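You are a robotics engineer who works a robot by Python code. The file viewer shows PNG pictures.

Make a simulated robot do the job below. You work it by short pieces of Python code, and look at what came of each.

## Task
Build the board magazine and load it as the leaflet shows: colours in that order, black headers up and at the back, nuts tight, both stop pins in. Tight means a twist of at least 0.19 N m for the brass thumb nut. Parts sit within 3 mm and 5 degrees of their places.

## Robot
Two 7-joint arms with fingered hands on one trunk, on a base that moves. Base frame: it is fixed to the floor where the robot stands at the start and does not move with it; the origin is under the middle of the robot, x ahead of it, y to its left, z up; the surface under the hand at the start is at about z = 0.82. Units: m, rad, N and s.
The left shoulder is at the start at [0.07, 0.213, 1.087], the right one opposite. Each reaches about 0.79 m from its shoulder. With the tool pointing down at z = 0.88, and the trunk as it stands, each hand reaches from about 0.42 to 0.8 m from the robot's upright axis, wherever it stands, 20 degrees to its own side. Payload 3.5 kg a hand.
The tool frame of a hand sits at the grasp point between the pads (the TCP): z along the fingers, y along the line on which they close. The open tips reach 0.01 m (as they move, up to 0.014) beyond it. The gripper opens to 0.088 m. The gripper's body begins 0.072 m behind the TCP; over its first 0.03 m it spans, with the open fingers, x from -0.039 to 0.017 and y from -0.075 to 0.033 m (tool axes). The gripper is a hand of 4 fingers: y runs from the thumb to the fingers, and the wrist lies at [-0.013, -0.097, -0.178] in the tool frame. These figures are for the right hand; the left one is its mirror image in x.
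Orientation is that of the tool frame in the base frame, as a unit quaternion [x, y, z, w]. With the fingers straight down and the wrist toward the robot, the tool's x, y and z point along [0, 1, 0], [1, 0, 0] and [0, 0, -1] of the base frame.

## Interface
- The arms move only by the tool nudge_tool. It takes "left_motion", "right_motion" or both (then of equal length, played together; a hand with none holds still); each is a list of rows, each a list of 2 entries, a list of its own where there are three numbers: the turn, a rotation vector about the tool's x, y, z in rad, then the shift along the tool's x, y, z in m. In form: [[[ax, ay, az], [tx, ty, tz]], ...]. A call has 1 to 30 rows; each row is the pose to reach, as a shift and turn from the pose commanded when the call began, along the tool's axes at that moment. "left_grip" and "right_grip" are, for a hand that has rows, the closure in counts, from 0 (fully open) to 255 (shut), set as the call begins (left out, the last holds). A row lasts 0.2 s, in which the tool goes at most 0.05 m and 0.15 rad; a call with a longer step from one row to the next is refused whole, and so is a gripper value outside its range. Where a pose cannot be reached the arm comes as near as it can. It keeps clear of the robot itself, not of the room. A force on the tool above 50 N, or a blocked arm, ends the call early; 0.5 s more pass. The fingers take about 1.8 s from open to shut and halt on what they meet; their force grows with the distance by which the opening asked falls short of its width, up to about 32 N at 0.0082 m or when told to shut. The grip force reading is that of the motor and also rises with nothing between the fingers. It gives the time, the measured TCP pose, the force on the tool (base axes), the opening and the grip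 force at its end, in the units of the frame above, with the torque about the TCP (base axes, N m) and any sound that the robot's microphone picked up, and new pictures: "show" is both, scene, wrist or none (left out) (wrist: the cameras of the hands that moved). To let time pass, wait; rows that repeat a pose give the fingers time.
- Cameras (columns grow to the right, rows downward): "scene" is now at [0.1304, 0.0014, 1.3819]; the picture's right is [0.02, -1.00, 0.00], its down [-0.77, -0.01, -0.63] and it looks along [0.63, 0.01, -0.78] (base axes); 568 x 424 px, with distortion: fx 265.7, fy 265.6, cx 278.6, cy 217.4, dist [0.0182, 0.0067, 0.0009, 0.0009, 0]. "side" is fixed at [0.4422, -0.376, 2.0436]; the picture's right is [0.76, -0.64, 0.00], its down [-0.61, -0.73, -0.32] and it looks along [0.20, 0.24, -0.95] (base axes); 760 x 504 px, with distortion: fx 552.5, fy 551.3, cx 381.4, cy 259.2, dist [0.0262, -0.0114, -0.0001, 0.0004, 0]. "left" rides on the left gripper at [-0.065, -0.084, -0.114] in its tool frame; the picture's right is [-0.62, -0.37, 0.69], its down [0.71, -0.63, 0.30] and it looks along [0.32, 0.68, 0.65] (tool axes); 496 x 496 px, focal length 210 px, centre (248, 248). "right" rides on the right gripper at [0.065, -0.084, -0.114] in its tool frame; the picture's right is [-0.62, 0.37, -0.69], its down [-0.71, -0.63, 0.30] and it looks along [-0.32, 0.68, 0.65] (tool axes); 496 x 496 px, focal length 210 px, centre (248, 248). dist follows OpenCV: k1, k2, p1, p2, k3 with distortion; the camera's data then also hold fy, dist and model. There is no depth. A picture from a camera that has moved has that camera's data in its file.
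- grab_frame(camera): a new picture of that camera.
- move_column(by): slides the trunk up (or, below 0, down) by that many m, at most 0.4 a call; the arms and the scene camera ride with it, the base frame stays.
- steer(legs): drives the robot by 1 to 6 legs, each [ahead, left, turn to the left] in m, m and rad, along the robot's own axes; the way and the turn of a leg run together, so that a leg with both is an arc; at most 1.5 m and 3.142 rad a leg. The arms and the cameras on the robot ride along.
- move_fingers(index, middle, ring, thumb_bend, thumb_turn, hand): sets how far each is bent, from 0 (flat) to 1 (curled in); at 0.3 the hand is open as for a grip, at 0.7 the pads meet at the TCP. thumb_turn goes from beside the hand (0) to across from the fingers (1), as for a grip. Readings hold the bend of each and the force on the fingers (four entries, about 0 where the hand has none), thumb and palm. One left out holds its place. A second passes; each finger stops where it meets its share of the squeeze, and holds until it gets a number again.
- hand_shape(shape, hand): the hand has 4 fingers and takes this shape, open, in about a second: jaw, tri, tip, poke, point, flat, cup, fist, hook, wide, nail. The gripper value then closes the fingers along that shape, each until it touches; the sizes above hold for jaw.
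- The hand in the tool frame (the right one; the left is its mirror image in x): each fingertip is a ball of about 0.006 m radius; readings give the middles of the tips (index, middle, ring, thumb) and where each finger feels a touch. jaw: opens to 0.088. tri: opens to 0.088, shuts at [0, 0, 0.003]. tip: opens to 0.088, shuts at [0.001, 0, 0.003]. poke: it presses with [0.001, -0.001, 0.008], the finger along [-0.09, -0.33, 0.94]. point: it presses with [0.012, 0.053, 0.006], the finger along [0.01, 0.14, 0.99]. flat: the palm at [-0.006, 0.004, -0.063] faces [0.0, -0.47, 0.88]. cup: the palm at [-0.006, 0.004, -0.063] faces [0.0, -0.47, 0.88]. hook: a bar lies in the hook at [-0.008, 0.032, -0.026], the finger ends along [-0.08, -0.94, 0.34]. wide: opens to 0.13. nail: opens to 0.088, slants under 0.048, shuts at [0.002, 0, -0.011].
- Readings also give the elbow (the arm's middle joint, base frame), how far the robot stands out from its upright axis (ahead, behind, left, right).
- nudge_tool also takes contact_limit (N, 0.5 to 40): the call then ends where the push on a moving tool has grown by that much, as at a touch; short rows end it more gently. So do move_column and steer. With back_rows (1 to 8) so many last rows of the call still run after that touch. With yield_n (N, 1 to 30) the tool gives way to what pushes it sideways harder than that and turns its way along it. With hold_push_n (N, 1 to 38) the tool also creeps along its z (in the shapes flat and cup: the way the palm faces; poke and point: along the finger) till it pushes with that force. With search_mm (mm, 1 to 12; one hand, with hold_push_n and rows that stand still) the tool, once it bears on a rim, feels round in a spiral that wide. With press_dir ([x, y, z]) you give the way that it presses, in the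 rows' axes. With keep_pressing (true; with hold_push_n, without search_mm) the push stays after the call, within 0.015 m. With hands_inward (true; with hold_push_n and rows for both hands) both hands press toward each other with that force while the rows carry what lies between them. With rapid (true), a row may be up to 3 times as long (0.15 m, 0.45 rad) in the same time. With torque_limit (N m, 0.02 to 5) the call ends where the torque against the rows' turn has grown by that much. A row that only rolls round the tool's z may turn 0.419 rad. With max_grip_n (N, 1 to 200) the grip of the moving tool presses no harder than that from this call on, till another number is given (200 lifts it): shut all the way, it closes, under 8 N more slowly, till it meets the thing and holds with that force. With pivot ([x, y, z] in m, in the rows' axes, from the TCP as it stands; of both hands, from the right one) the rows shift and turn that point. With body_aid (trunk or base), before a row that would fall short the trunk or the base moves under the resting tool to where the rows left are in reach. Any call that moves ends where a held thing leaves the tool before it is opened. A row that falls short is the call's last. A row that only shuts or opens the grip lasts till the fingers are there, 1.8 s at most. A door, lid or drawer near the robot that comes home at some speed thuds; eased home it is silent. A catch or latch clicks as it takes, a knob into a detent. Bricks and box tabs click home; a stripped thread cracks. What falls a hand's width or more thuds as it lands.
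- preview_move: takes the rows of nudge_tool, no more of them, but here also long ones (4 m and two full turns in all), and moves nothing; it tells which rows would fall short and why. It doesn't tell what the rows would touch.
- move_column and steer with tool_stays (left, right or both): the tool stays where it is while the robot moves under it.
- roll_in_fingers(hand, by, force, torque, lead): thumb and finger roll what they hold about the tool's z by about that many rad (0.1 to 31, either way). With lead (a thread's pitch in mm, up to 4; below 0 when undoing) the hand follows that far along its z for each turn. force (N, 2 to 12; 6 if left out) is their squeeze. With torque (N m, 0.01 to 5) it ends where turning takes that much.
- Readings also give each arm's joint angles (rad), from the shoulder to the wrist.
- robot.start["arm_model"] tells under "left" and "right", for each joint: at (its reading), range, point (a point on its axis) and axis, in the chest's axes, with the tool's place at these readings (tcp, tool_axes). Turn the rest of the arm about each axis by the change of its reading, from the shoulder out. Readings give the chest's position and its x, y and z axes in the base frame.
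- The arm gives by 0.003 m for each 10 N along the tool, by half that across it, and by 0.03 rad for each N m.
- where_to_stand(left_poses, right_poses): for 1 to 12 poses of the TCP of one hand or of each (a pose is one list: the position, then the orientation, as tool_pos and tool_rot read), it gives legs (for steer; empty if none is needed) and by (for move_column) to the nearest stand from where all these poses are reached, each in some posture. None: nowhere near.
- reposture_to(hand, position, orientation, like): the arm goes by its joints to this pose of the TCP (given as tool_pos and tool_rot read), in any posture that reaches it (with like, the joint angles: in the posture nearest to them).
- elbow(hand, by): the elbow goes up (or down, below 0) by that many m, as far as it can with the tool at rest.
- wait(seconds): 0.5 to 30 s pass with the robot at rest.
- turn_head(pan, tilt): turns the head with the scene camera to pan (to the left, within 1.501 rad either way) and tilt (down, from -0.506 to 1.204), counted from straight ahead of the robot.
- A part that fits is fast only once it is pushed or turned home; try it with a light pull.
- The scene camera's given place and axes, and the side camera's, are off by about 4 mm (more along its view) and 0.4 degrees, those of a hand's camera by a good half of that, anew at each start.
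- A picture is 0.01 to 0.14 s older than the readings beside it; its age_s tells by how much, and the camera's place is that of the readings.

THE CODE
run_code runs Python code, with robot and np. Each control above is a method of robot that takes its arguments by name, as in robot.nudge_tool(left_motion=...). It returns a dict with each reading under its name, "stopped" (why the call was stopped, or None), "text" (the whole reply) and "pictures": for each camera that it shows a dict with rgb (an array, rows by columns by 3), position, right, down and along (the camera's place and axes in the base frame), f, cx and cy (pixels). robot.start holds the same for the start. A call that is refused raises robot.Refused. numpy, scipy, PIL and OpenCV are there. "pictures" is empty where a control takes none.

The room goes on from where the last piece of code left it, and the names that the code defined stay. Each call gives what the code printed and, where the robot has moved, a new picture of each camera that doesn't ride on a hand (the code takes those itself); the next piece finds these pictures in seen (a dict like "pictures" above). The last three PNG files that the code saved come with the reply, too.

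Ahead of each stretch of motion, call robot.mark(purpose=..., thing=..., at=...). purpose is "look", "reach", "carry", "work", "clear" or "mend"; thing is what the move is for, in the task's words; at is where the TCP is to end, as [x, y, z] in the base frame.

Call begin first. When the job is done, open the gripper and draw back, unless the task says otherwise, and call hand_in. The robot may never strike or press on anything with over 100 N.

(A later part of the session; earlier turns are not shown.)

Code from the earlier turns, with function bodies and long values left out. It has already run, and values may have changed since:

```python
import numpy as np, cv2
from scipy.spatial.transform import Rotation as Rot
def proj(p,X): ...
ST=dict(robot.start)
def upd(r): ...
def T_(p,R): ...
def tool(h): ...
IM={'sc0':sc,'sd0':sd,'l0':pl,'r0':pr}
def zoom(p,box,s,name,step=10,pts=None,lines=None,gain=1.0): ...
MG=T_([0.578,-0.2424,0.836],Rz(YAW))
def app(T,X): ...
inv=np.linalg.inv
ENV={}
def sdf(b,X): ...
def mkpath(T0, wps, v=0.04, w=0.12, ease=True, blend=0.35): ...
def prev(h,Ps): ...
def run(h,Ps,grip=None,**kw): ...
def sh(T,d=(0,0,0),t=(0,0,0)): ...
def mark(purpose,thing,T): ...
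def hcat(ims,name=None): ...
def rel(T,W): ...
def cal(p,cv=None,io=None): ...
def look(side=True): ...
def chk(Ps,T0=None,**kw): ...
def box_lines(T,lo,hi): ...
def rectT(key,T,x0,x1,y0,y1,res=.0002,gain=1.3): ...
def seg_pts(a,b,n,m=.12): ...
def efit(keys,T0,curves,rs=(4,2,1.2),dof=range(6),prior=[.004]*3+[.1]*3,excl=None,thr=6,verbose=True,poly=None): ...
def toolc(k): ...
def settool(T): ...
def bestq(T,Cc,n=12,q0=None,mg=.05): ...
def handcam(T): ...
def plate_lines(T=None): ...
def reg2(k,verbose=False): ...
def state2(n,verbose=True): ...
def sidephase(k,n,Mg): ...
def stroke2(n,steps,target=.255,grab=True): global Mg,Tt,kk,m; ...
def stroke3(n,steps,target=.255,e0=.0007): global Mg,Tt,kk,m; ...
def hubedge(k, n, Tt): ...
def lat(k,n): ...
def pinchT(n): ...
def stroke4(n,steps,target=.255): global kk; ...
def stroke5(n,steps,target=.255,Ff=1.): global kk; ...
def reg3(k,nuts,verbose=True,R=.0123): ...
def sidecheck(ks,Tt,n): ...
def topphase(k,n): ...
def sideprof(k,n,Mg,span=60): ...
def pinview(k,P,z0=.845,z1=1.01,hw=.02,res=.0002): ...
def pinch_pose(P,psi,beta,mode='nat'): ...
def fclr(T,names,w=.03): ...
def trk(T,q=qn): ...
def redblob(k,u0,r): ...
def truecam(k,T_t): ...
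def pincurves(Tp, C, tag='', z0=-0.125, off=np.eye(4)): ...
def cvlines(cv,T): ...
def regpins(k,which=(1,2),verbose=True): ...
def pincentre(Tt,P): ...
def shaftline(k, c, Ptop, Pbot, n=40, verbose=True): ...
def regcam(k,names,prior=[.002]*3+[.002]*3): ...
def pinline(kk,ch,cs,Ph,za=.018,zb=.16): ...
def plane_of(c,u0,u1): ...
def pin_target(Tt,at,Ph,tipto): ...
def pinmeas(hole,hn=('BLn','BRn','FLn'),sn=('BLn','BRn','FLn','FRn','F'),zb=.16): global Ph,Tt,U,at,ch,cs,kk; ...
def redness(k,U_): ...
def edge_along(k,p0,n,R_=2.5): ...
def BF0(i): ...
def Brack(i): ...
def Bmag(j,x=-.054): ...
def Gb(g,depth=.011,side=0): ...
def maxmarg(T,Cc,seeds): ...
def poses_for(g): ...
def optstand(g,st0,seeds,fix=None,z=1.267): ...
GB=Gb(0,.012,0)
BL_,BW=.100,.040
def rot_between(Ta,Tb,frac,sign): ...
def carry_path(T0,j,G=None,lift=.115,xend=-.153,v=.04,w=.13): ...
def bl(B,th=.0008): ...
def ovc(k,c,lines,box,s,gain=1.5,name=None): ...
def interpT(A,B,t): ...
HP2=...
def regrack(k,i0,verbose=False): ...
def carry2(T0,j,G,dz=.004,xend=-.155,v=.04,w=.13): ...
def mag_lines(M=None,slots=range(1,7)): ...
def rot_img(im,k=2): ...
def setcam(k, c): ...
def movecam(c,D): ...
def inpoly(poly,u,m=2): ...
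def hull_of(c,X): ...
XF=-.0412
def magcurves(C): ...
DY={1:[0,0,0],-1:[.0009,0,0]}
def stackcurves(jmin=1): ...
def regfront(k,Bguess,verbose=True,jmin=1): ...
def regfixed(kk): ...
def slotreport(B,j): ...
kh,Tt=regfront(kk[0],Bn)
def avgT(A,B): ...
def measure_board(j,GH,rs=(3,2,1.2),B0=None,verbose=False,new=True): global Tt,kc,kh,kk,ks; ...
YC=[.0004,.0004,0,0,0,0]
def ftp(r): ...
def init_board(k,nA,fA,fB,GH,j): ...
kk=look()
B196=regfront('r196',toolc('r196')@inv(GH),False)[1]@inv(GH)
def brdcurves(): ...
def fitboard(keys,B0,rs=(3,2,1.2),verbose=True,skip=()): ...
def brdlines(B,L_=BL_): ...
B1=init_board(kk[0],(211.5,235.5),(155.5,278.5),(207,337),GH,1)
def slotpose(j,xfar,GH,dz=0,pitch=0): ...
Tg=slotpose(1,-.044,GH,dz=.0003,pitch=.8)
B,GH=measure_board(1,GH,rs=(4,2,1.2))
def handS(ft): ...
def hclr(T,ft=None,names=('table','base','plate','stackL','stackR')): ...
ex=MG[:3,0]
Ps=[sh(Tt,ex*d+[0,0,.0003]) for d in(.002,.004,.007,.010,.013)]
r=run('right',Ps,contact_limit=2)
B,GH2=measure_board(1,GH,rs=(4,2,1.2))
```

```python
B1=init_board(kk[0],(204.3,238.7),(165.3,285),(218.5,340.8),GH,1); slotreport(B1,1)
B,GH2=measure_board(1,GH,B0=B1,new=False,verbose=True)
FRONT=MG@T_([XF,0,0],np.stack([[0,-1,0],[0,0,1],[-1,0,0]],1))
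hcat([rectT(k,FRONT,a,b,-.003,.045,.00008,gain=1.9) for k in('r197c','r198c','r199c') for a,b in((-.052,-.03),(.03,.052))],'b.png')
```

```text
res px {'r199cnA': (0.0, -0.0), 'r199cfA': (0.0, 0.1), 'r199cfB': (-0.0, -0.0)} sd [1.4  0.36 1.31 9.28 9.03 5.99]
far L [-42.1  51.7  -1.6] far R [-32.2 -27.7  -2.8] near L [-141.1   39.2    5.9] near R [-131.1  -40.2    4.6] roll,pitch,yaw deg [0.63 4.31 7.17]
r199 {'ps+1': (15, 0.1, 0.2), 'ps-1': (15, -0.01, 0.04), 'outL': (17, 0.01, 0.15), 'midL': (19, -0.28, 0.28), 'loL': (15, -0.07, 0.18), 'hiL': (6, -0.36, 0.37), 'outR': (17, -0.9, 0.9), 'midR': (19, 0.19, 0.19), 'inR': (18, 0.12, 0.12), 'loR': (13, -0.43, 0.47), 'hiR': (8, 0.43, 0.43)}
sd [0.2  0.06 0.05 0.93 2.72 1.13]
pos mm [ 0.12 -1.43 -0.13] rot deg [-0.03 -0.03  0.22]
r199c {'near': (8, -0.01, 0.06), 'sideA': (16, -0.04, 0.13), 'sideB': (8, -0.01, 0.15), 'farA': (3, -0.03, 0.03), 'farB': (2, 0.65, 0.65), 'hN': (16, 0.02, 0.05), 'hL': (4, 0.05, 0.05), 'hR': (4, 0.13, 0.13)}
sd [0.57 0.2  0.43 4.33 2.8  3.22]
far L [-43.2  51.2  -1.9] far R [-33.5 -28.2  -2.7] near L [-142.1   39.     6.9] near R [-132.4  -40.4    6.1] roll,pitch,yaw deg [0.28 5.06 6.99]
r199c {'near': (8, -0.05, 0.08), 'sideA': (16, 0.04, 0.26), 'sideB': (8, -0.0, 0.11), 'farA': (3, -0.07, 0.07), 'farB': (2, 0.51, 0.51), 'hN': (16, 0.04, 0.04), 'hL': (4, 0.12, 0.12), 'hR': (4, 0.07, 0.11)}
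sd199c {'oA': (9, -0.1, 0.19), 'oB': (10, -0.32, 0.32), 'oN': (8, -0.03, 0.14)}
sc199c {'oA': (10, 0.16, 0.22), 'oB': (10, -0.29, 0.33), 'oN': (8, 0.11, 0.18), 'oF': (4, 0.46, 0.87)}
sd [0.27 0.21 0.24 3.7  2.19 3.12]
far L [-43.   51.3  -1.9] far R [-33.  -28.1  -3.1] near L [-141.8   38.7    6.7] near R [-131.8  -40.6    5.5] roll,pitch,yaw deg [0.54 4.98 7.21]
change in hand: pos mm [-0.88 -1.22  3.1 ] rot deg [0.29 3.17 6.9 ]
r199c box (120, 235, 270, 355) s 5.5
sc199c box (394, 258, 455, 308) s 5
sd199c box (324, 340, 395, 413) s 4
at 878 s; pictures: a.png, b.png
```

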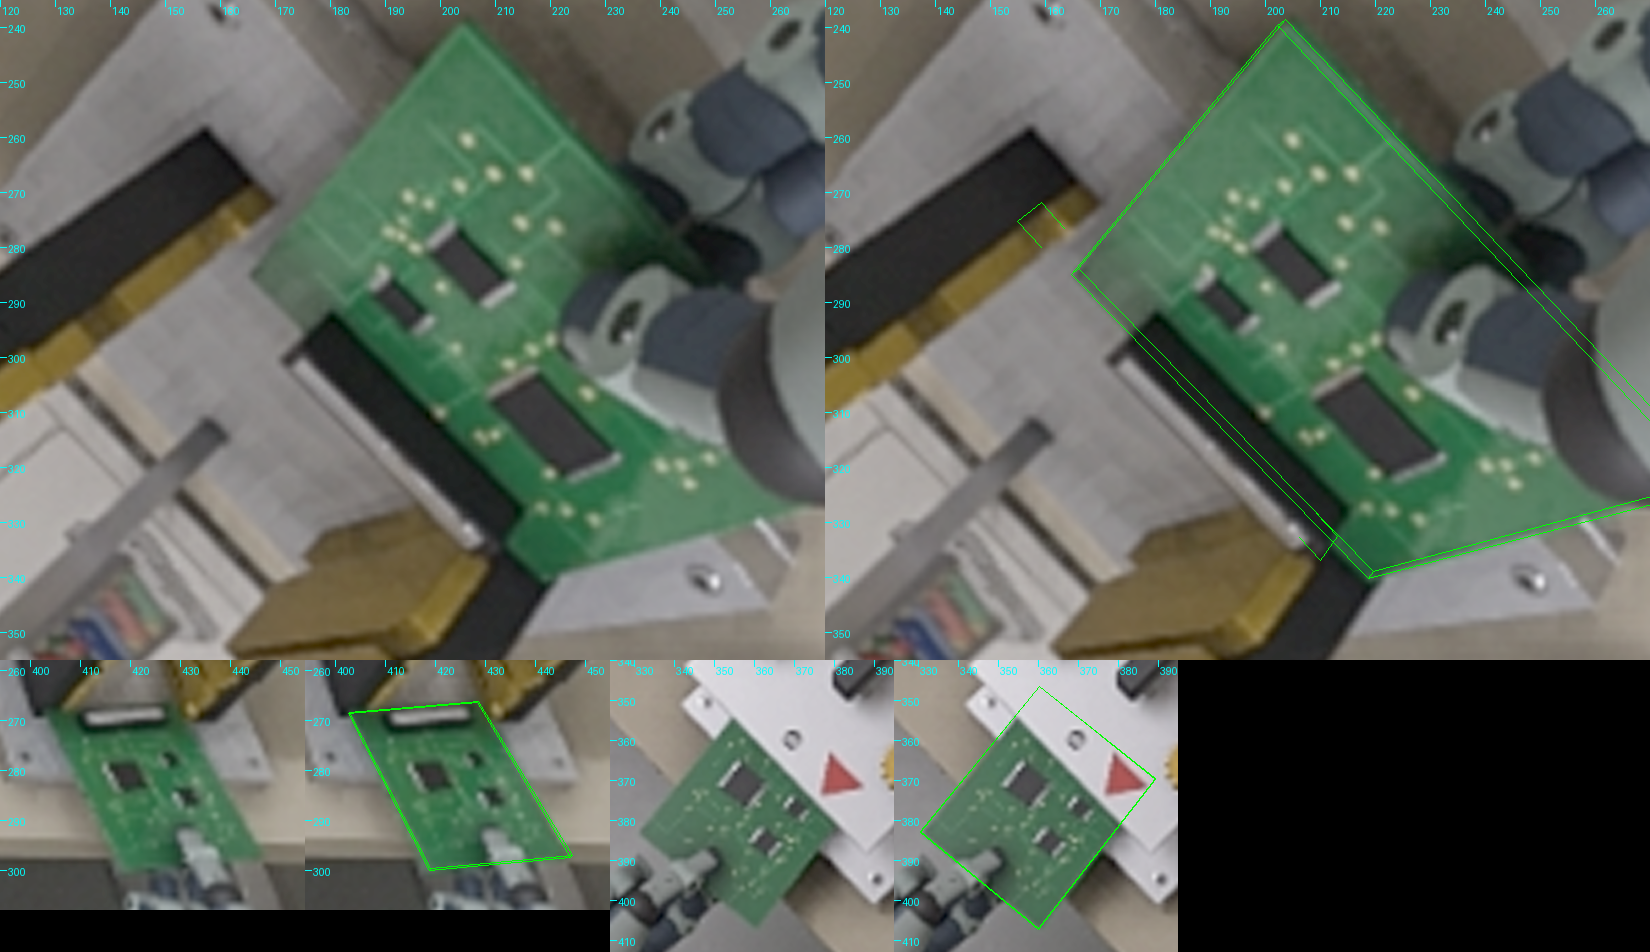

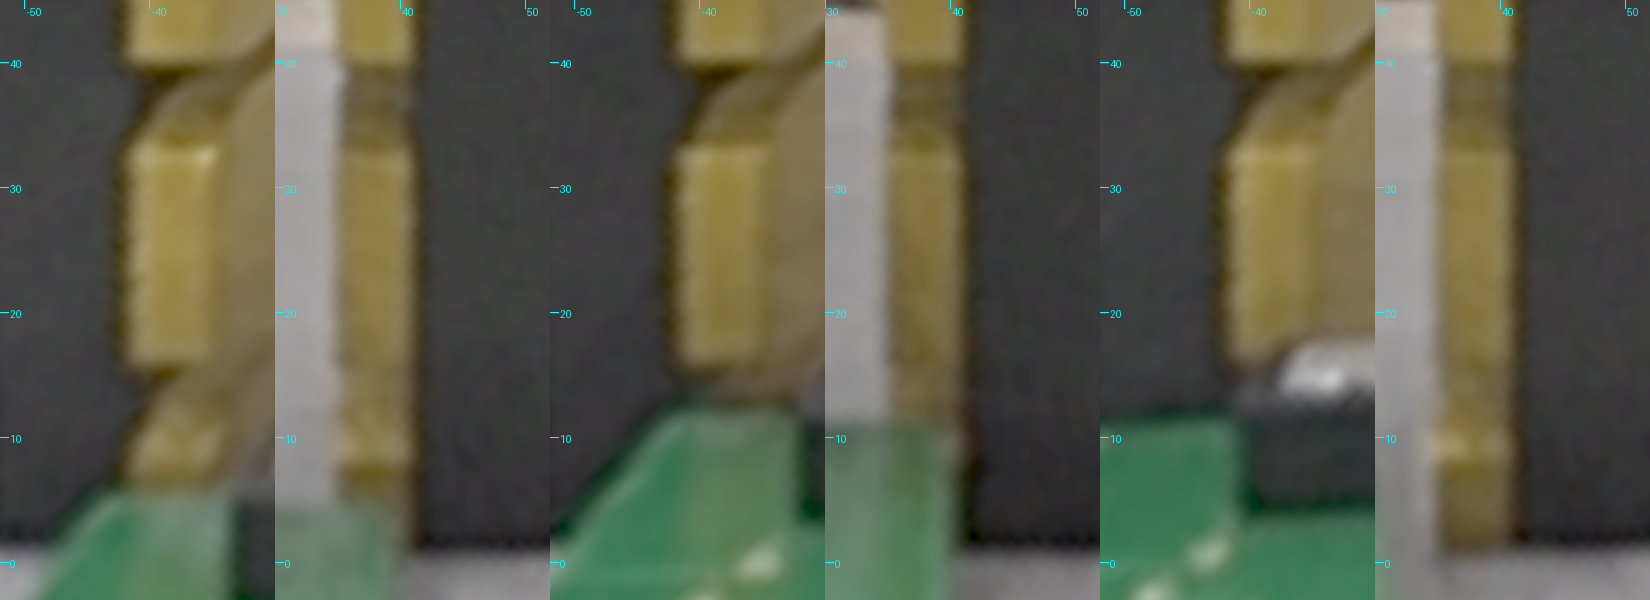

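```python
import inspect
B,G=measure_board(1,GH2,B0=B)
from PIL import Image
Image.fromarray(IM[kk[0]]['rgb']).resize((992,992),Image.LANCZOS).save('b.png')
Image.fromarray(IM[kk[2]]['rgb']).resize((1136,848),Image.LANCZOS).save('c.png')
print({k:ST[k] for k in ST if k.startswith('right')})
print(YC,BL_,BW)
```

```text
far L [-43.2  51.1  -2. ] far R [-33.5 -28.3  -2.7] near L [-142.    39.     6.8] near R [-132.4  -40.4    6.1] roll,pitch,yaw deg [0.23 5.05 6.96]
far L [-43.   51.2  -1.9] far R [-33.1 -28.1  -3. ] near L [-141.8   38.8    6.7] near R [-131.9  -40.6    5.6] roll,pitch,yaw deg [0.48 4.98 7.14]
change in hand: pos mm [ 0.01  0.07 -0.01] rot deg [-0.04  0.   -0.05]
r200c box (120, 235, 270, 355) s 5.5
sc200c box (394, 258, 455, 308) s 5
sd200c box (324, 340, 395, 413) s 4
{'right_tool_pos': [0.4514, -0.2539, 0.8544], 'right_tool_rot': [0.545, -0.465, 0.534, -0.448], 'right_wrist_force': [-0.5, -0.5, -0.5], 'right_wrist_torque': [0.03, 0.0, 0.0], 'right_gripper_width': 0.0004, 'right_finger_force': 1.1, 'right_shape': 'fingers', 'right_bend': [0.66, 0.69, 1.0, 0.72, 1.0], 'right_finger forces': [0.8, 0.2, 0.1, 0.1, 0.7, 0.0], 'right_fingertips': [[0.0059, 0.0092, 0.0038], [-0.0074, 0.0078, 0.0031], [-0.0211, -0.0032, -0.0562], [0.0007, -0.0051, 0.0019]], 'right_joint angles': [2.752, 2.063, -0.442, 1.836, -0.3, 0.529, 0.915], 'right_elbow': [0.0587, -0.3334, 1.1225], "right joints allow a turn about the tool's z of": [2.094, -1.047], 'right_mean force': [0.21, 0.22, -0.31], 'right_touch': [[0.0067, 0.0051, 0.0042], None, None, [-0.001, 0.0001, 0.0016]]}
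[0.0004, 0.0004, 0, 0, 0, 0] 0.1 0.04
at 878 s; pictures: a.png, b.png, c.png
```

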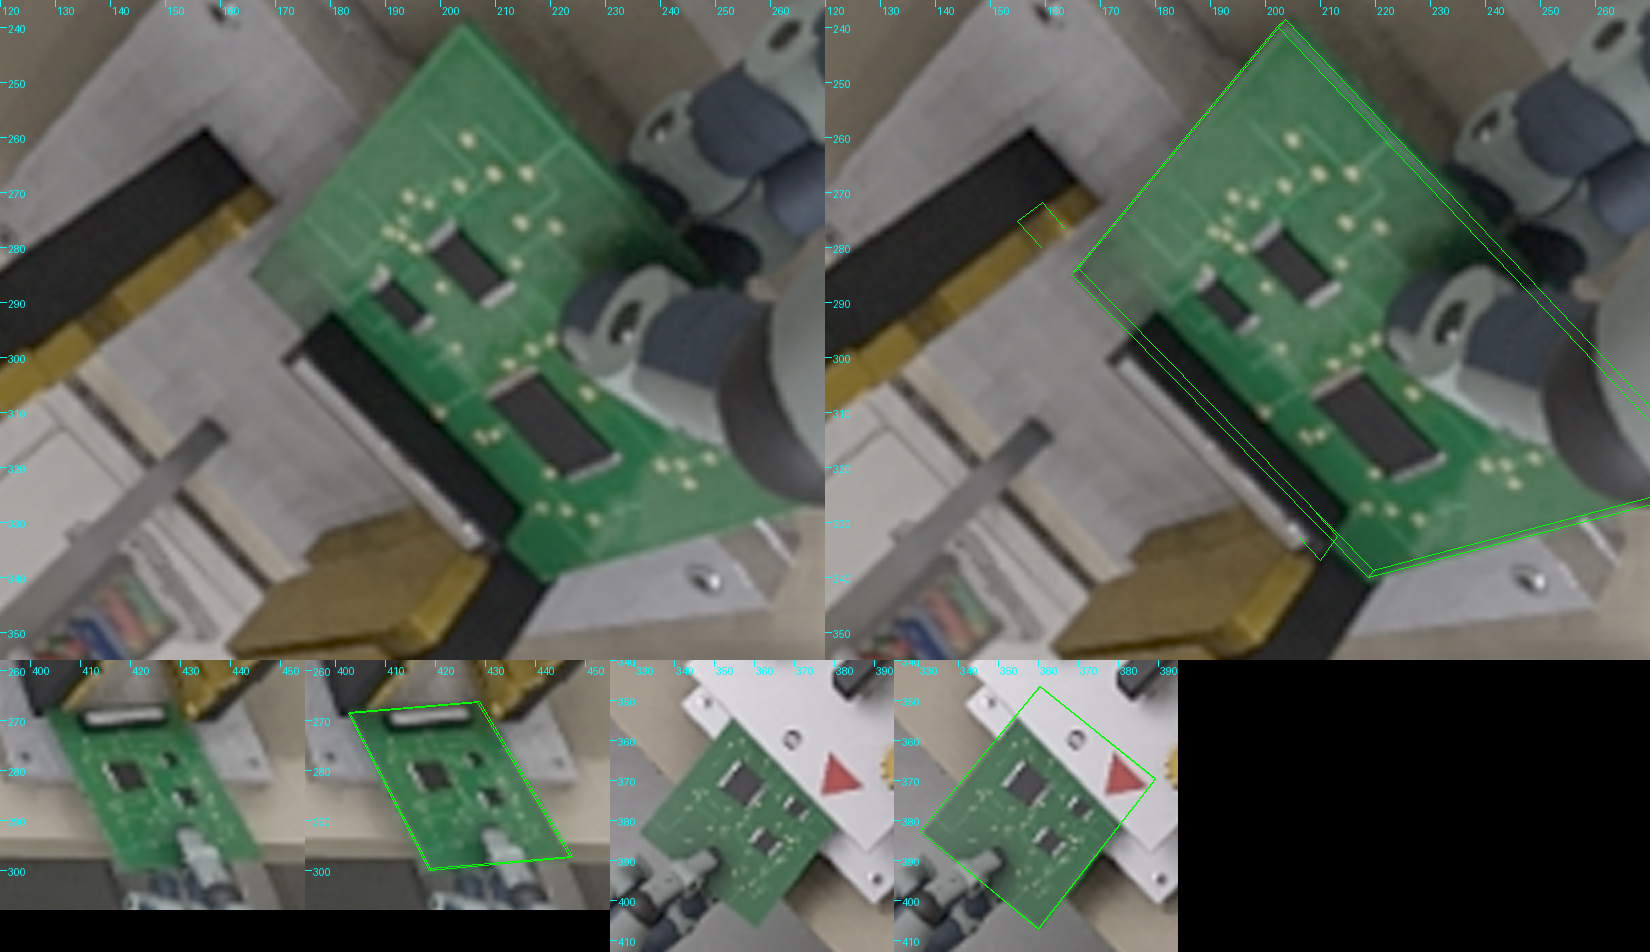

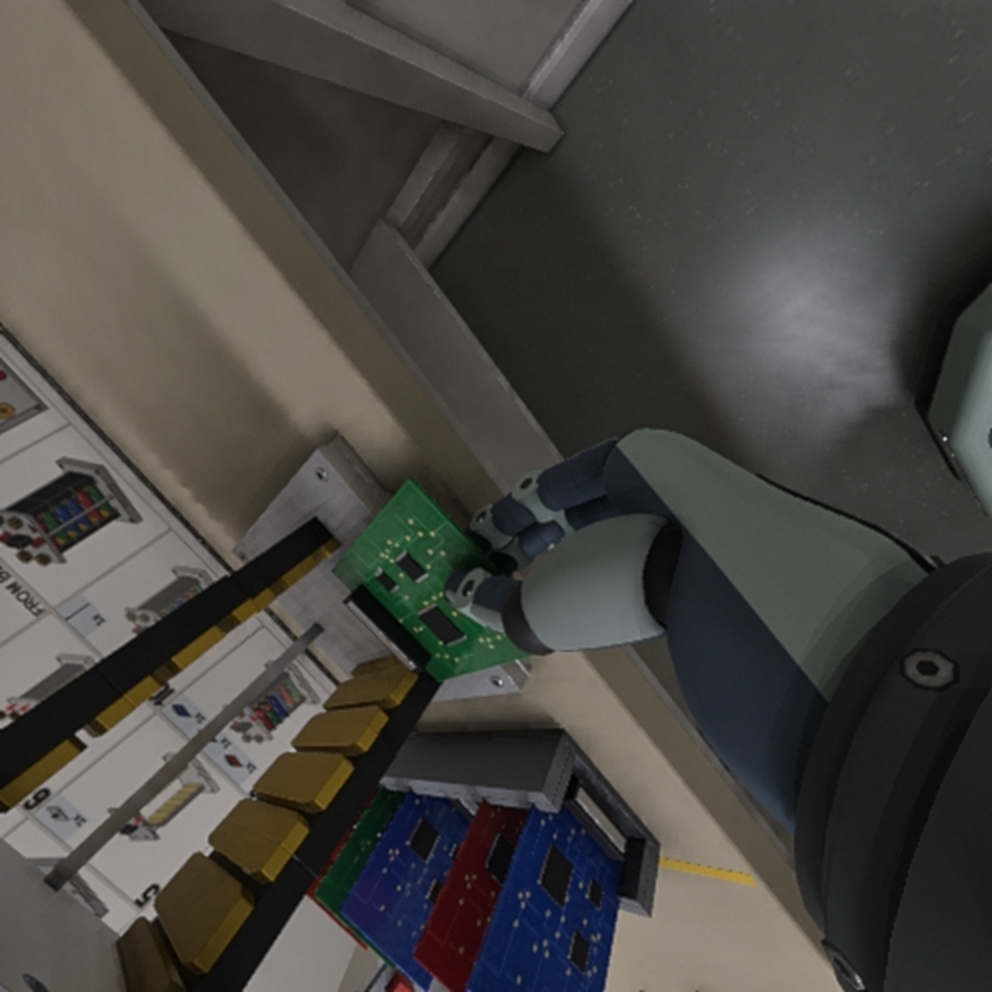

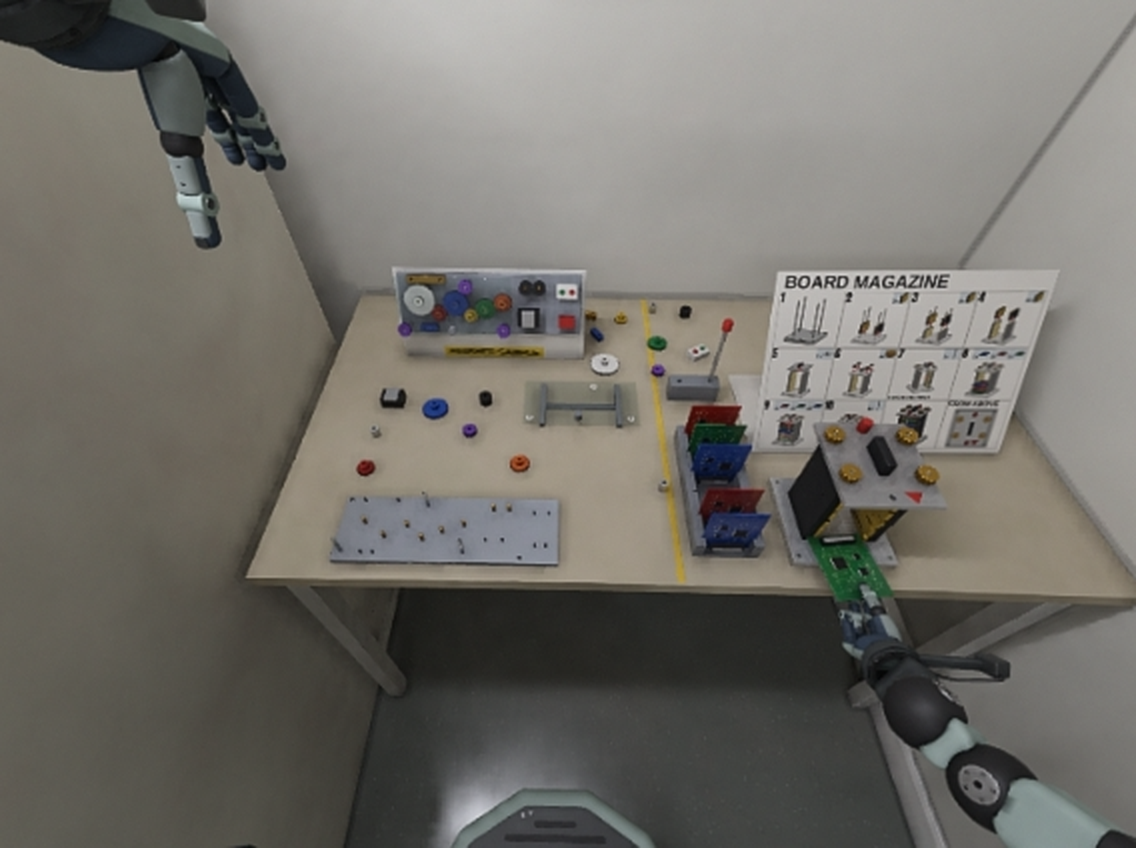

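```python
Tin=MG@T_([0,-.0357,0],np.array([[1,0,0],[0,0,-1],[0,1,0]]))
a=rectT(kh,Tin,-.06,.05,-.005,.15,res=.0002,gain=1.6)
print(FRONT)
b=rectT(kh,FRONT,-.065,.065,-.005,.15,res=.0002,gain=1.8)
hcat([a,b],'a.png')
z=zoom(IM[kh],(60,320,240,480),6,'b.png',gain=1.7)
print(DY)
print([k for k in IM][-40:])
```

```text
[[ 0.0743  0.     -0.9972  0.5369]
 [-0.9972  0.     -0.0743 -0.2473]
 [ 0.      1.      0.      0.8362]
 [ 0.      0.      0.      1.    ]]
{1: [0, 0, 0], -1: [0.0009, 0, 0]}
['sc192', 'r193', 'sd193', 'sc193', 'r194', 'sd194', 'sc194', 'r195', 'sd195', 'sc195', 'r196', 'sd196', 'sc196', 'r196c', 'sd196c', 'sc196c', 'r197', 'sd197', 'sc197', 'r197c', 'sd197c', 'sc197c', 'r198', 'sd198', 'sc198', 'r198c', 'sd198c', 'sc198c', 'r199', 'sd199', 'sc199', 'r199c', 'sd199c', 'sc199c', 'r200', 'sd200', 'sc200', 'r200c', 'sd200c', 'sc200c']
at 878 s; pictures: a.png, b.png
```

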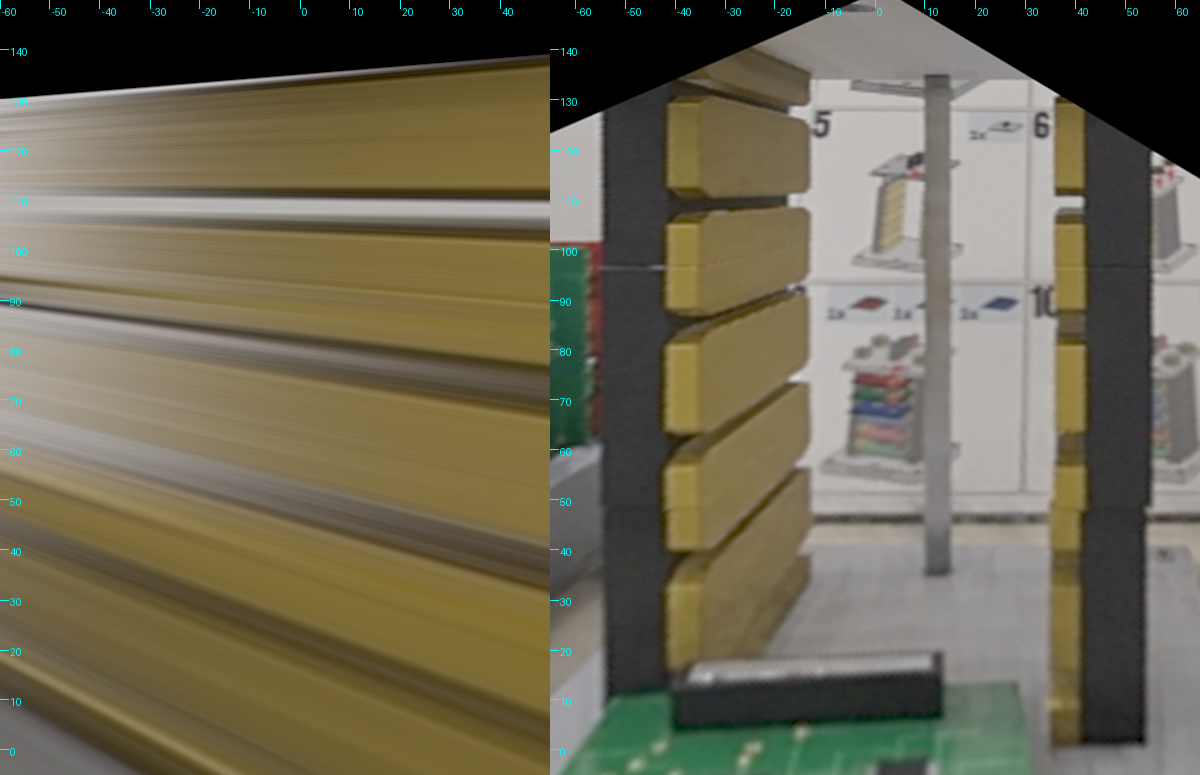

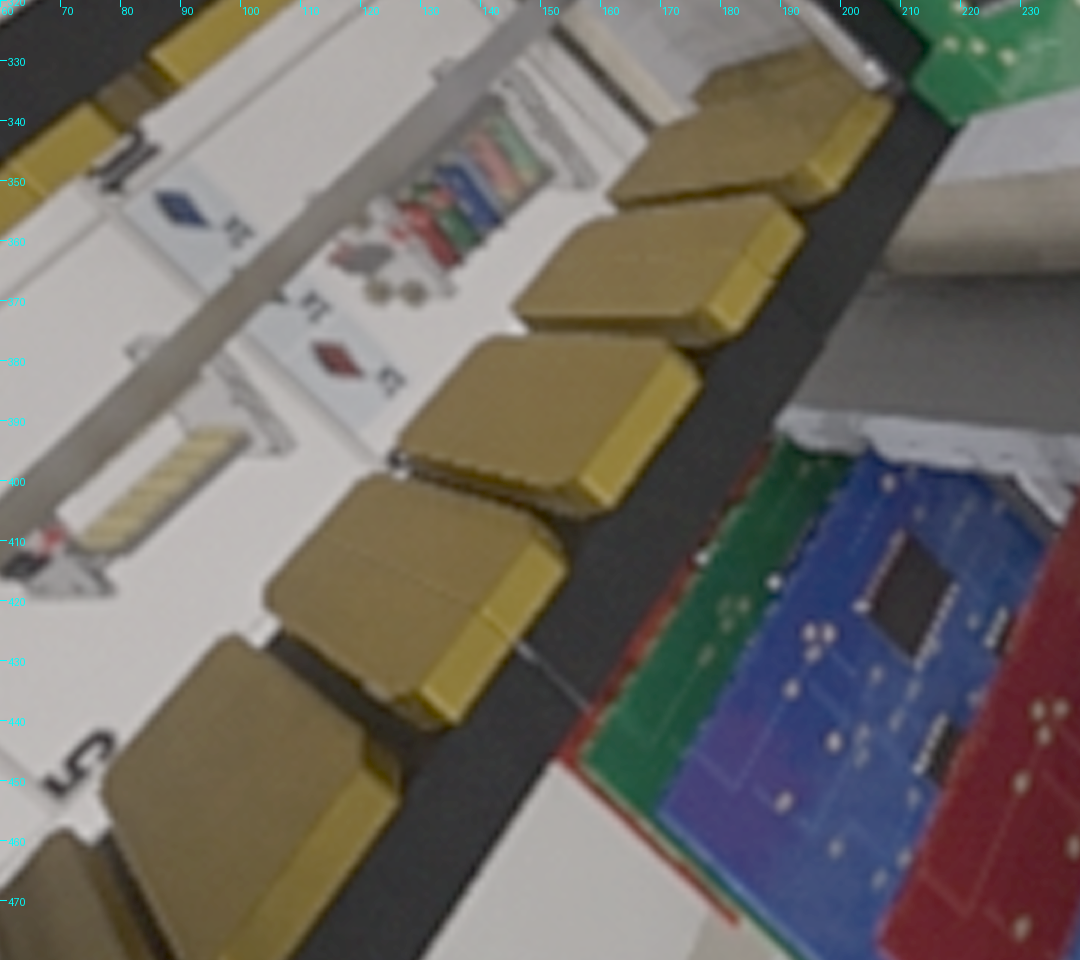

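```python
Tin=MG@T_([0,.0357,0],np.array([[1,0,0],[0,0,-1],[0,1,0]]))
a=rectT(kh,Tin,-.06,.05,.0,.14,res=.00015,gain=1.6)
b=rectT(kh,FRONT,.025,.06,.0,.14,res=.00015,gain=1.8)
c=rectT(kh,FRONT,-.06,-.025,.0,.14,res=.00015,gain=1.8)
hcat([a,c,b],'a.png')
print(app(inv(MG),cal(IM[kh])['position']))
S=Bmag(1,0); print(app(inv(S),Tt[:3,3])); print(GH2); print(app(GH2,np.array(ST['right_fingertips']))*1000); print(app(GH2,np.array([ST['right_touch'][0],ST['right_touch'][3]]))*1000)
```

```text
[-0.2418 -0.0397  0.1131]
[-0.1268  0.0017  0.0064]
[[-0.2131  0.0271  0.9767  0.0104]
 [-0.9644 -0.1659 -0.2058  0.0013]
 [ 0.1564 -0.9858  0.0615  0.001 ]
 [ 0.      0.      0.      1.    ]]
[[ 13.1348  -6.6953  -6.8882]
 [ 15.2472   6.5079  -7.6318]
 [-40.0474  33.7502  -2.577 ]
 [ 11.9998   1.083    6.2781]]
[[13.2439 -6.869  -2.6968]
 [12.2099  1.9217  0.8677]]
at 878 s; pictures: a.png
```

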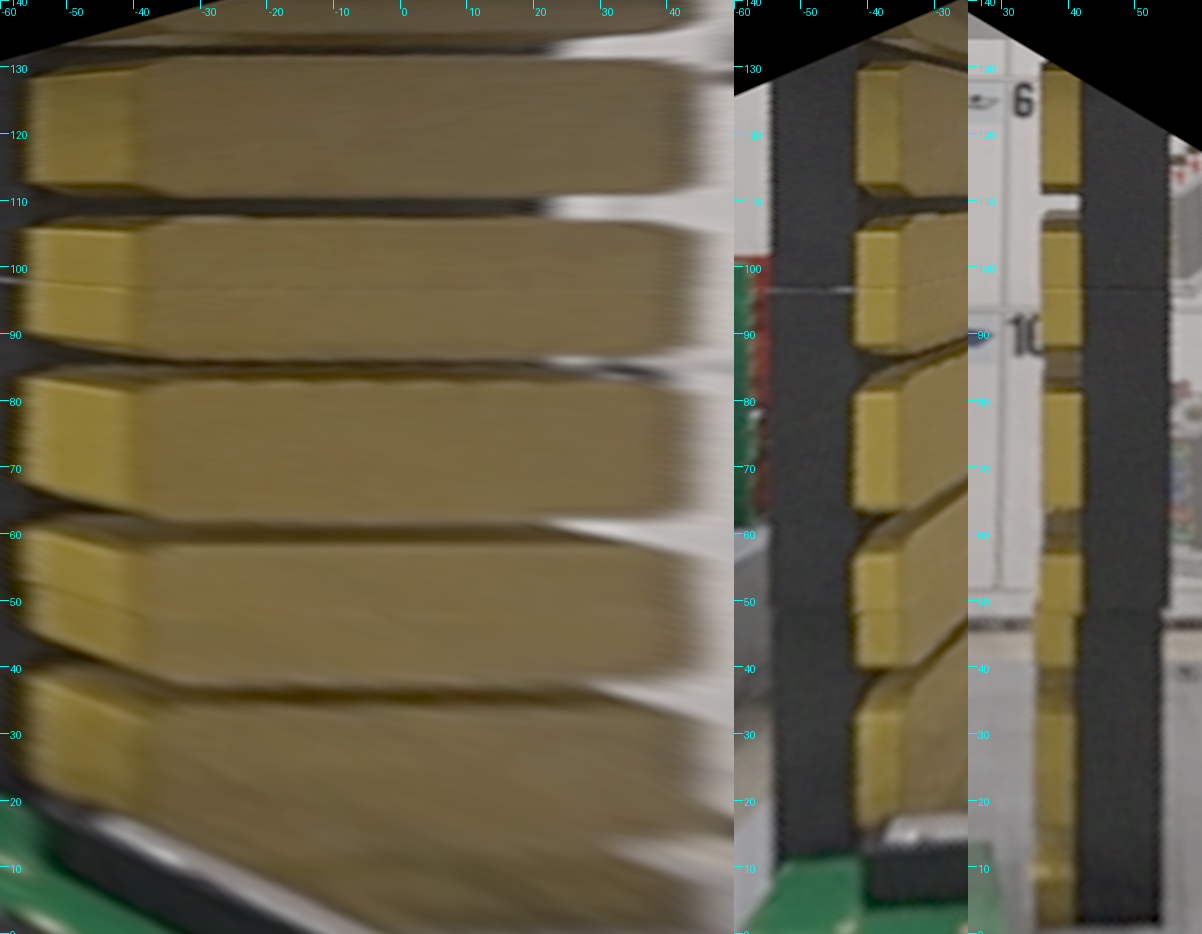

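```python
mark('mend','green board',tool('right'))
r=upd(robot.move_fingers(index=.735,middle=.74,thumb_bend=.72,hand='right')); ftp(r); print(r['right_touch'])
B,GH2=measure_board(1,GH2,B0=B,rs=(5,3,2,1.2))
```

```text
t 878.6 bend [0.71, 0.72, 1.0, 0.69, 1.0] tips [[0.0052, 0.0049, 0.0018], [-0.0086, 0.0035, 0.0011], [-0.0004, -0.0071, 0.0016]] ff [1.4, 3.6, 4.8] w 0.0 5.0 F [0.6, 0.6, 0.1]
[[0.0049, 0.0011, 0.0028], [-0.0054, -0.0016, 0.0037], None, [-0.0007, -0.0035, 0.0017]]
far L [-33.8  45.1  -1.8] far R [-32.6 -34.9  -0.8] near L [-133.4   43.8    7.3] near R [-132.2  -36.2    8.3] roll,pitch,yaw deg [-0.75  5.21  0.81]
far L [-37.2  45.2  -1.2] far R [-35.7 -34.7   2.6] near L [-136.8   43.7    7.5] near R [-135.3  -36.2   11.3] roll,pitch,yaw deg [-2.77  4.99  1.  ]
change in hand: pos mm [3.11 3.98 2.54] rot deg [-1.83  0.18 -6.18]
r201c box (120, 235, 270, 355) s 5.5
sc201c box (396, 257, 454, 305) s 5
sd201c box (325, 340, 397, 412) s 4
at 879 s; pictures: scene, side, a.png
```

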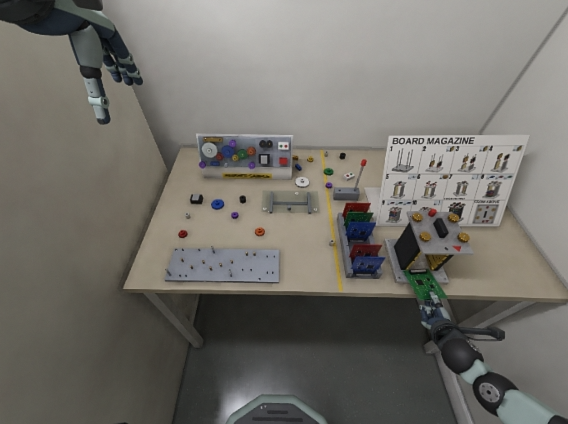

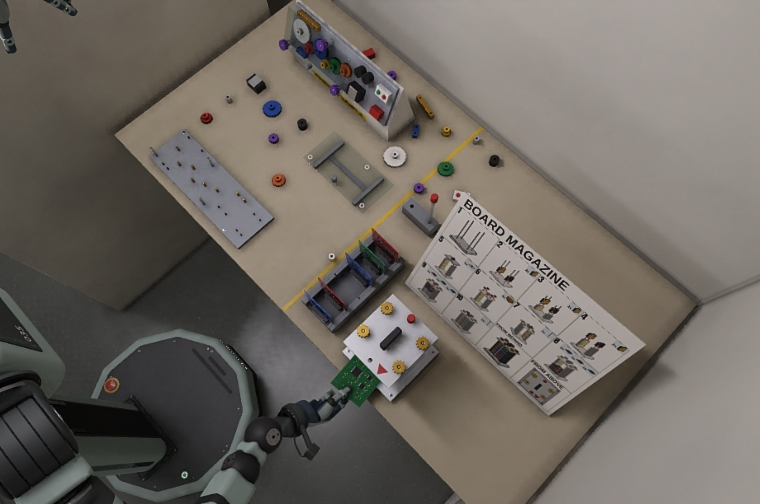

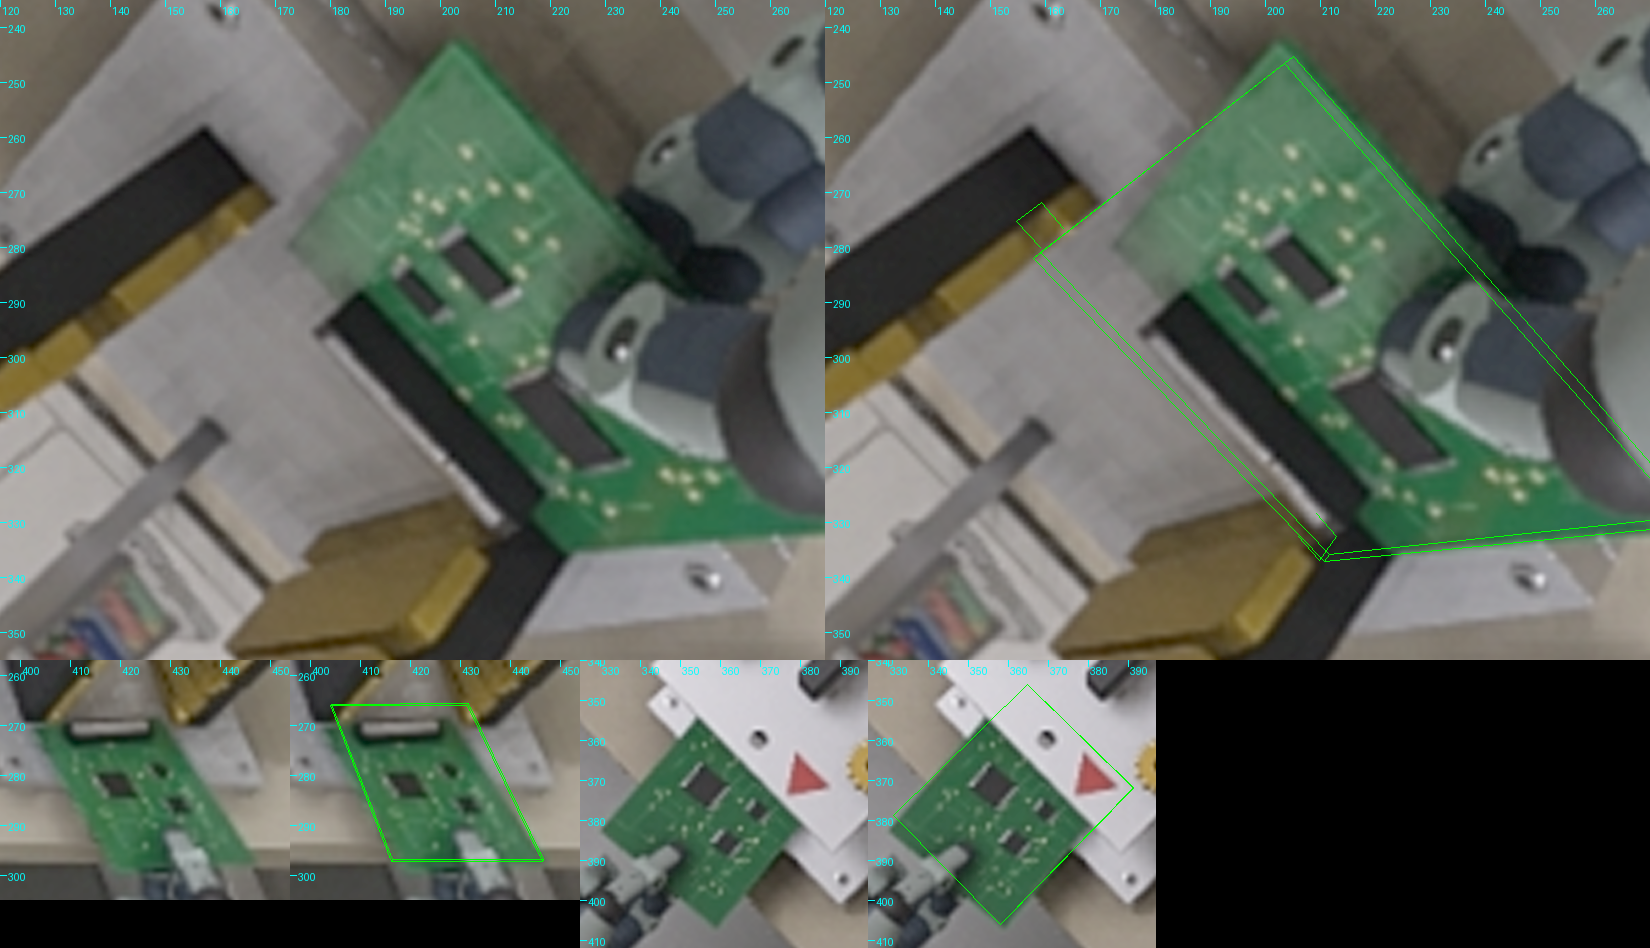

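```python
from scipy.optimize import minimize
from scipy import ndimage as ndi
COL=['green']
def cmask(rgb,col):
    a=rgb.astype(float); R,G_,B_=a[...,0],a[...,1],a[...,2]; s=a.sum(2)+30
    d={'green':(G_-np.maximum(R,B_))/s,'red':(R-np.maximum(G_,B_))/s-.03,'blue':(B_-np.maximum(R,G_))/s-.02}[col]
    return np.clip(d/.03,-0,1)*2-1
def init_col(keys,B0,col,sig=(4,2,1)):
    gx,gy=np.meshgrid(np.linspace(.002,BL_-.002,26),np.linspace(-BW+.002,BW-.002,21)); Xi=np.stack([gx.ravel(),gy.ravel(),0*gx.ravel()],1)
    Xi=Xi[~((Xi[:,0]>.08)&(abs(Xi[:,1])<.027))&~((Xi[:,0]<.03)&(Xi[:,1]>-.012))]
    ed=[];
    for a,b,n in(([0,-BW],[BL_,-BW],[0,-1]),([.02,BW],[BL_,BW],[0,1]),([0,-BW],[0,-.012],[-1,0]),([BL_,-BW],[BL_,-.03],[1,0]),([BL_,BW],[BL_,.034],[1,0])):
        a,b,n=map(np.array,(a,b,n)); m=max(3,int(np.linalg.norm(b-a)/.004))
        for t in np.linspace(.05,.95,m): ed.append([*(a+(b-a)*t),0,*n,0])
    ed=np.array(ed); x=np.zeros(6); sc=np.array([.003]*3+[.06]*3)
    def TT(x): return B0@T_([.012,0,0],np.eye(3))@T_(x[:3]*sc[:3],Rot.from_rotvec(x[3:]*sc[3:]).as_matrix())@T_([-.012,0,0],np.eye(3))
    cs=[cal(IM[k]) for k in keys]; M0=[cmask(IM[k]['rgb'],col) for k in keys]
    for s in sig:
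        Ms=[ndi.gaussian_filter(m,s*(1 if k[0]=='r' else .4)) for m,k in zip(M0,keys)]; d=.0012*s
        def f(x):
            T=TT(x); e=0
            for c,m,k in zip(cs,Ms,keys):
                g=lambda X:ndi.map_coordinates(m,proj(c,app(T,X))[:,::-1].T,order=1,mode='nearest')
                e+=(1 if k[0]=='r' else .35)*(-(g(ed[:,:3]-d*ed[:,3:])-g(ed[:,:3]+d*ed[:,3:])).mean()-.5*g(Xi).mean())
            return e+.002*(x@x)
        x=minimize(f,x,method='Powell',options={'xtol':.01,'ftol':1e-4}).x
    return TT(x)
def mb(j,GH,new=True,B0=None,col=None):
    global kk
    if new: kk=look()
    B0=toolc(kk[0])@inv(GH) if B0 is None else B0
    kh_,Tt_=regfront(kk[0],B0,False,jmin=j); ks_,kc_=regfixed(kk)
    Bi=init_col([kh_,ks_,kc_],Tt_@inv(toolc(kk[0]))@B0,col or COL[0]); slotreport(Bi,j)
    return measure_board(j,inv(Bi)@Tt_,rs=(2,1.5,1.2),B0=Bi,new=False)
import time as _t; t0=_t.time()
B,GH2=mb(1,GH2,new=False); print(_t.time()-t0)
print(GH2); print(app(GH2,np.array(ST['right_fingertips']))*1000)
```

```text
far L [-47.6  50.4  -3.7] far R [-39.4 -29.   -9.1] near L [-145.2   39.1   14.8] near R [-137.   -40.3    9.4] roll,pitch,yaw deg [ 3.3  10.89  6.24]
far L [-46.2  51.4  -7.2] far R [-37.7 -28.1  -9.9] near L [-143.6   40.2   12.5] near R [-135.1  -39.3    9.8] roll,pitch,yaw deg [ 1.37 11.47  6.32]
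far L [-45.3  51.6  -7.8] far R [-36.7 -27.9 -10.6] near L [-142.5   40.4   13.1] near R [-133.9  -39.1   10.3] roll,pitch,yaw deg [ 1.32 12.16  6.36]
change in hand: pos mm [ 2.61  0.91 -0.29] rot deg [-1.88  1.   -0.13]
r201c box (120, 235, 270, 355) s 5.5
sc201c box (394, 260, 456, 307) s 5
sd201c box (323, 341, 394, 413) s 4
4.313060283660889
[[-0.2205  0.1432  0.9648  0.0125]
 [-0.963  -0.1893 -0.192   0.    ]
 [ 0.1551 -0.9714  0.1796 -0.0024]
 [ 0.      0.      0.      1.    ]]
[[ 13.8204  -6.2688  -6.0335]
 [ 15.9881   7.4195  -6.9398]
 [-37.4979  31.7283 -12.6631]
 [ 13.1442   1.4334   4.7191]]
at 879 s; pictures: a.png
```

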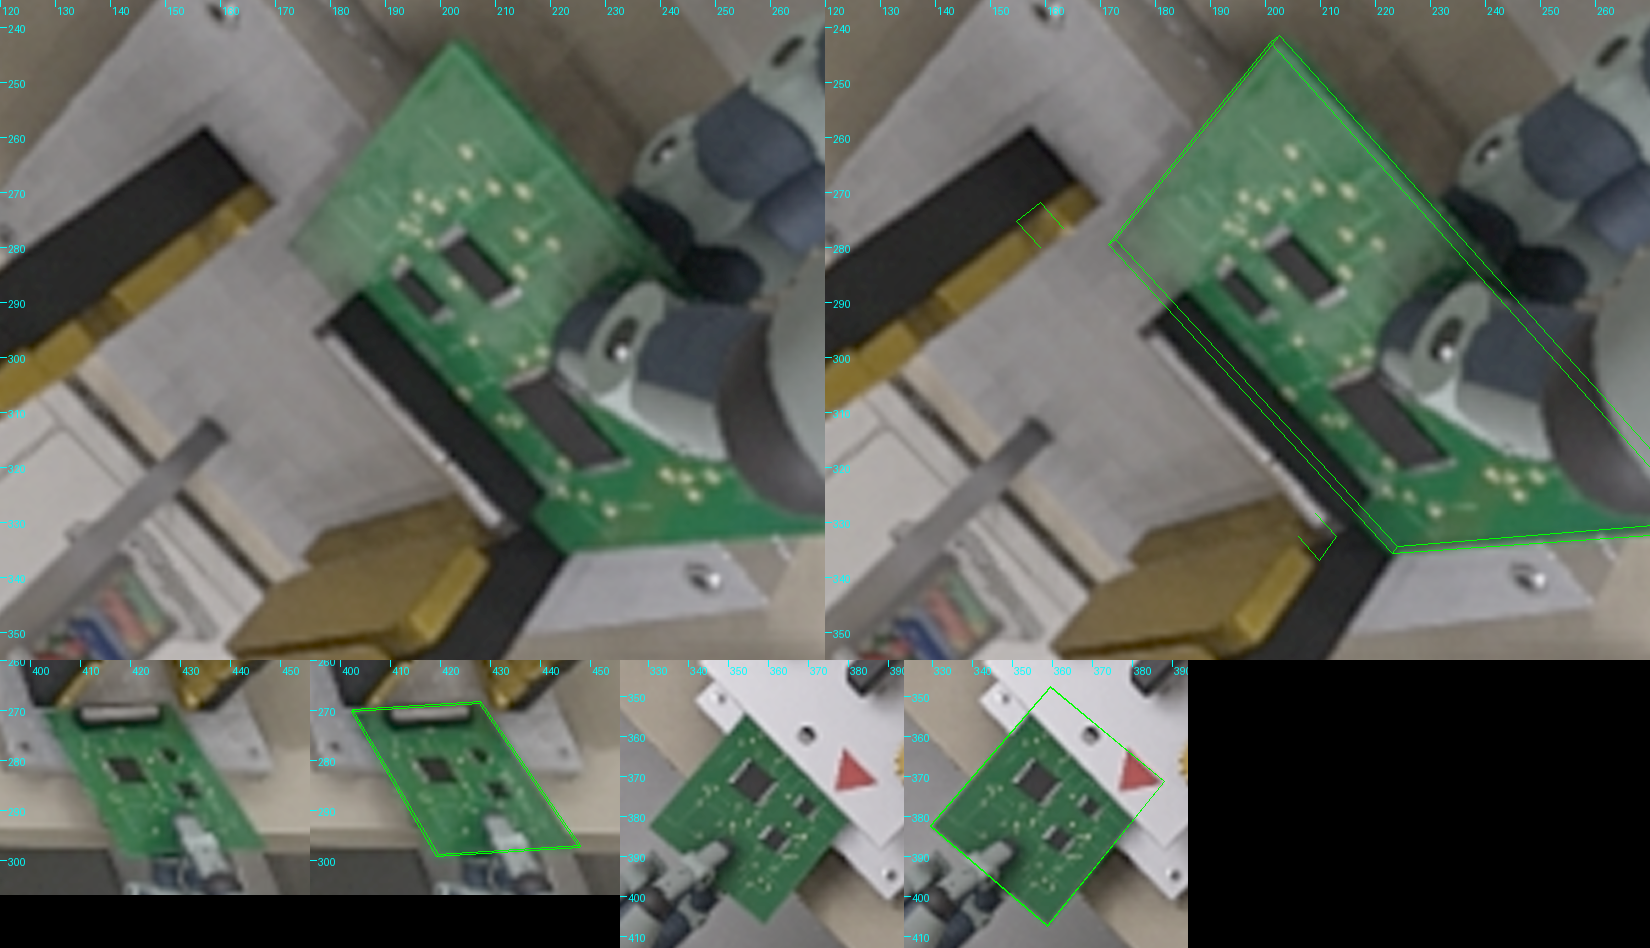

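```python
def spR(j,x,y,z,yaw=4,pitch=0,roll=0):
    # board pose from the far right corner (slot frame, mm / deg)
    R=Rot.from_euler('ZYX',[yaw,pitch,roll],degrees=True).as_matrix()
    return Bmag(j,0)@T_(np.array([x,y,z])/1000,R)@T_([-BL_,BW,0],np.eye(3))
def cmd(Bt,GH):
    # commanded tool pose for a wanted board pose, by the last registration
    return tool('right')@inv(Tt)@Bt@GH
B1=spR(1,-45,-30,-3,5.5,7,1); B2=spR(1,-46,-38.5,1.5,4,2.5,0)
Ps=mkpath(tool('right'),[cmd(B1,GH2),cmd(B2,GH2)],v=.005,w=.035)
print(len(Ps)); chk(Ps); prev('right',Ps)
for T in (B2@GH2,spR(1,-20,-40,0,4,2.5)@GH2,spR(1,-5,-40,0,4,2.5)@GH2,spR(1,0,-40,0,4,2.5)@GH2): print(hclr(T))
print((tool('right')[:3,3]-Tt[:3,3])*1000)
```

```text
7
21 rows; ik err 0.0001; margin 0.21; q [ 2.73  2.19 -0.48  1.73 -0.55  0.37  0.77] elbow [ 0.042 -0.311  1.09 ] 
   [(0.008, 'table', 'finger', 0), (0.039, 'base', 'finger', 0), (0.079, 'stackL', 'finger', 0), (0.082, 'stackR', 'finger', 0), (0.088, 'rodFL', 'finger', 0)]
every row is in reach
[(29.3, 'table', 5), (49.0, 'base', 5)]
[(13.7, 'table', 6), (23.3, 'base', 5)]
[(2.4, 'table', 7), (9.6, 'base', 5)]
[(-1.5, 'table', 7), (5.8, 'base', 5)]
[ 0.1211 -1.9819 -0.3499]
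at 879 s; pictures: scene, side
```

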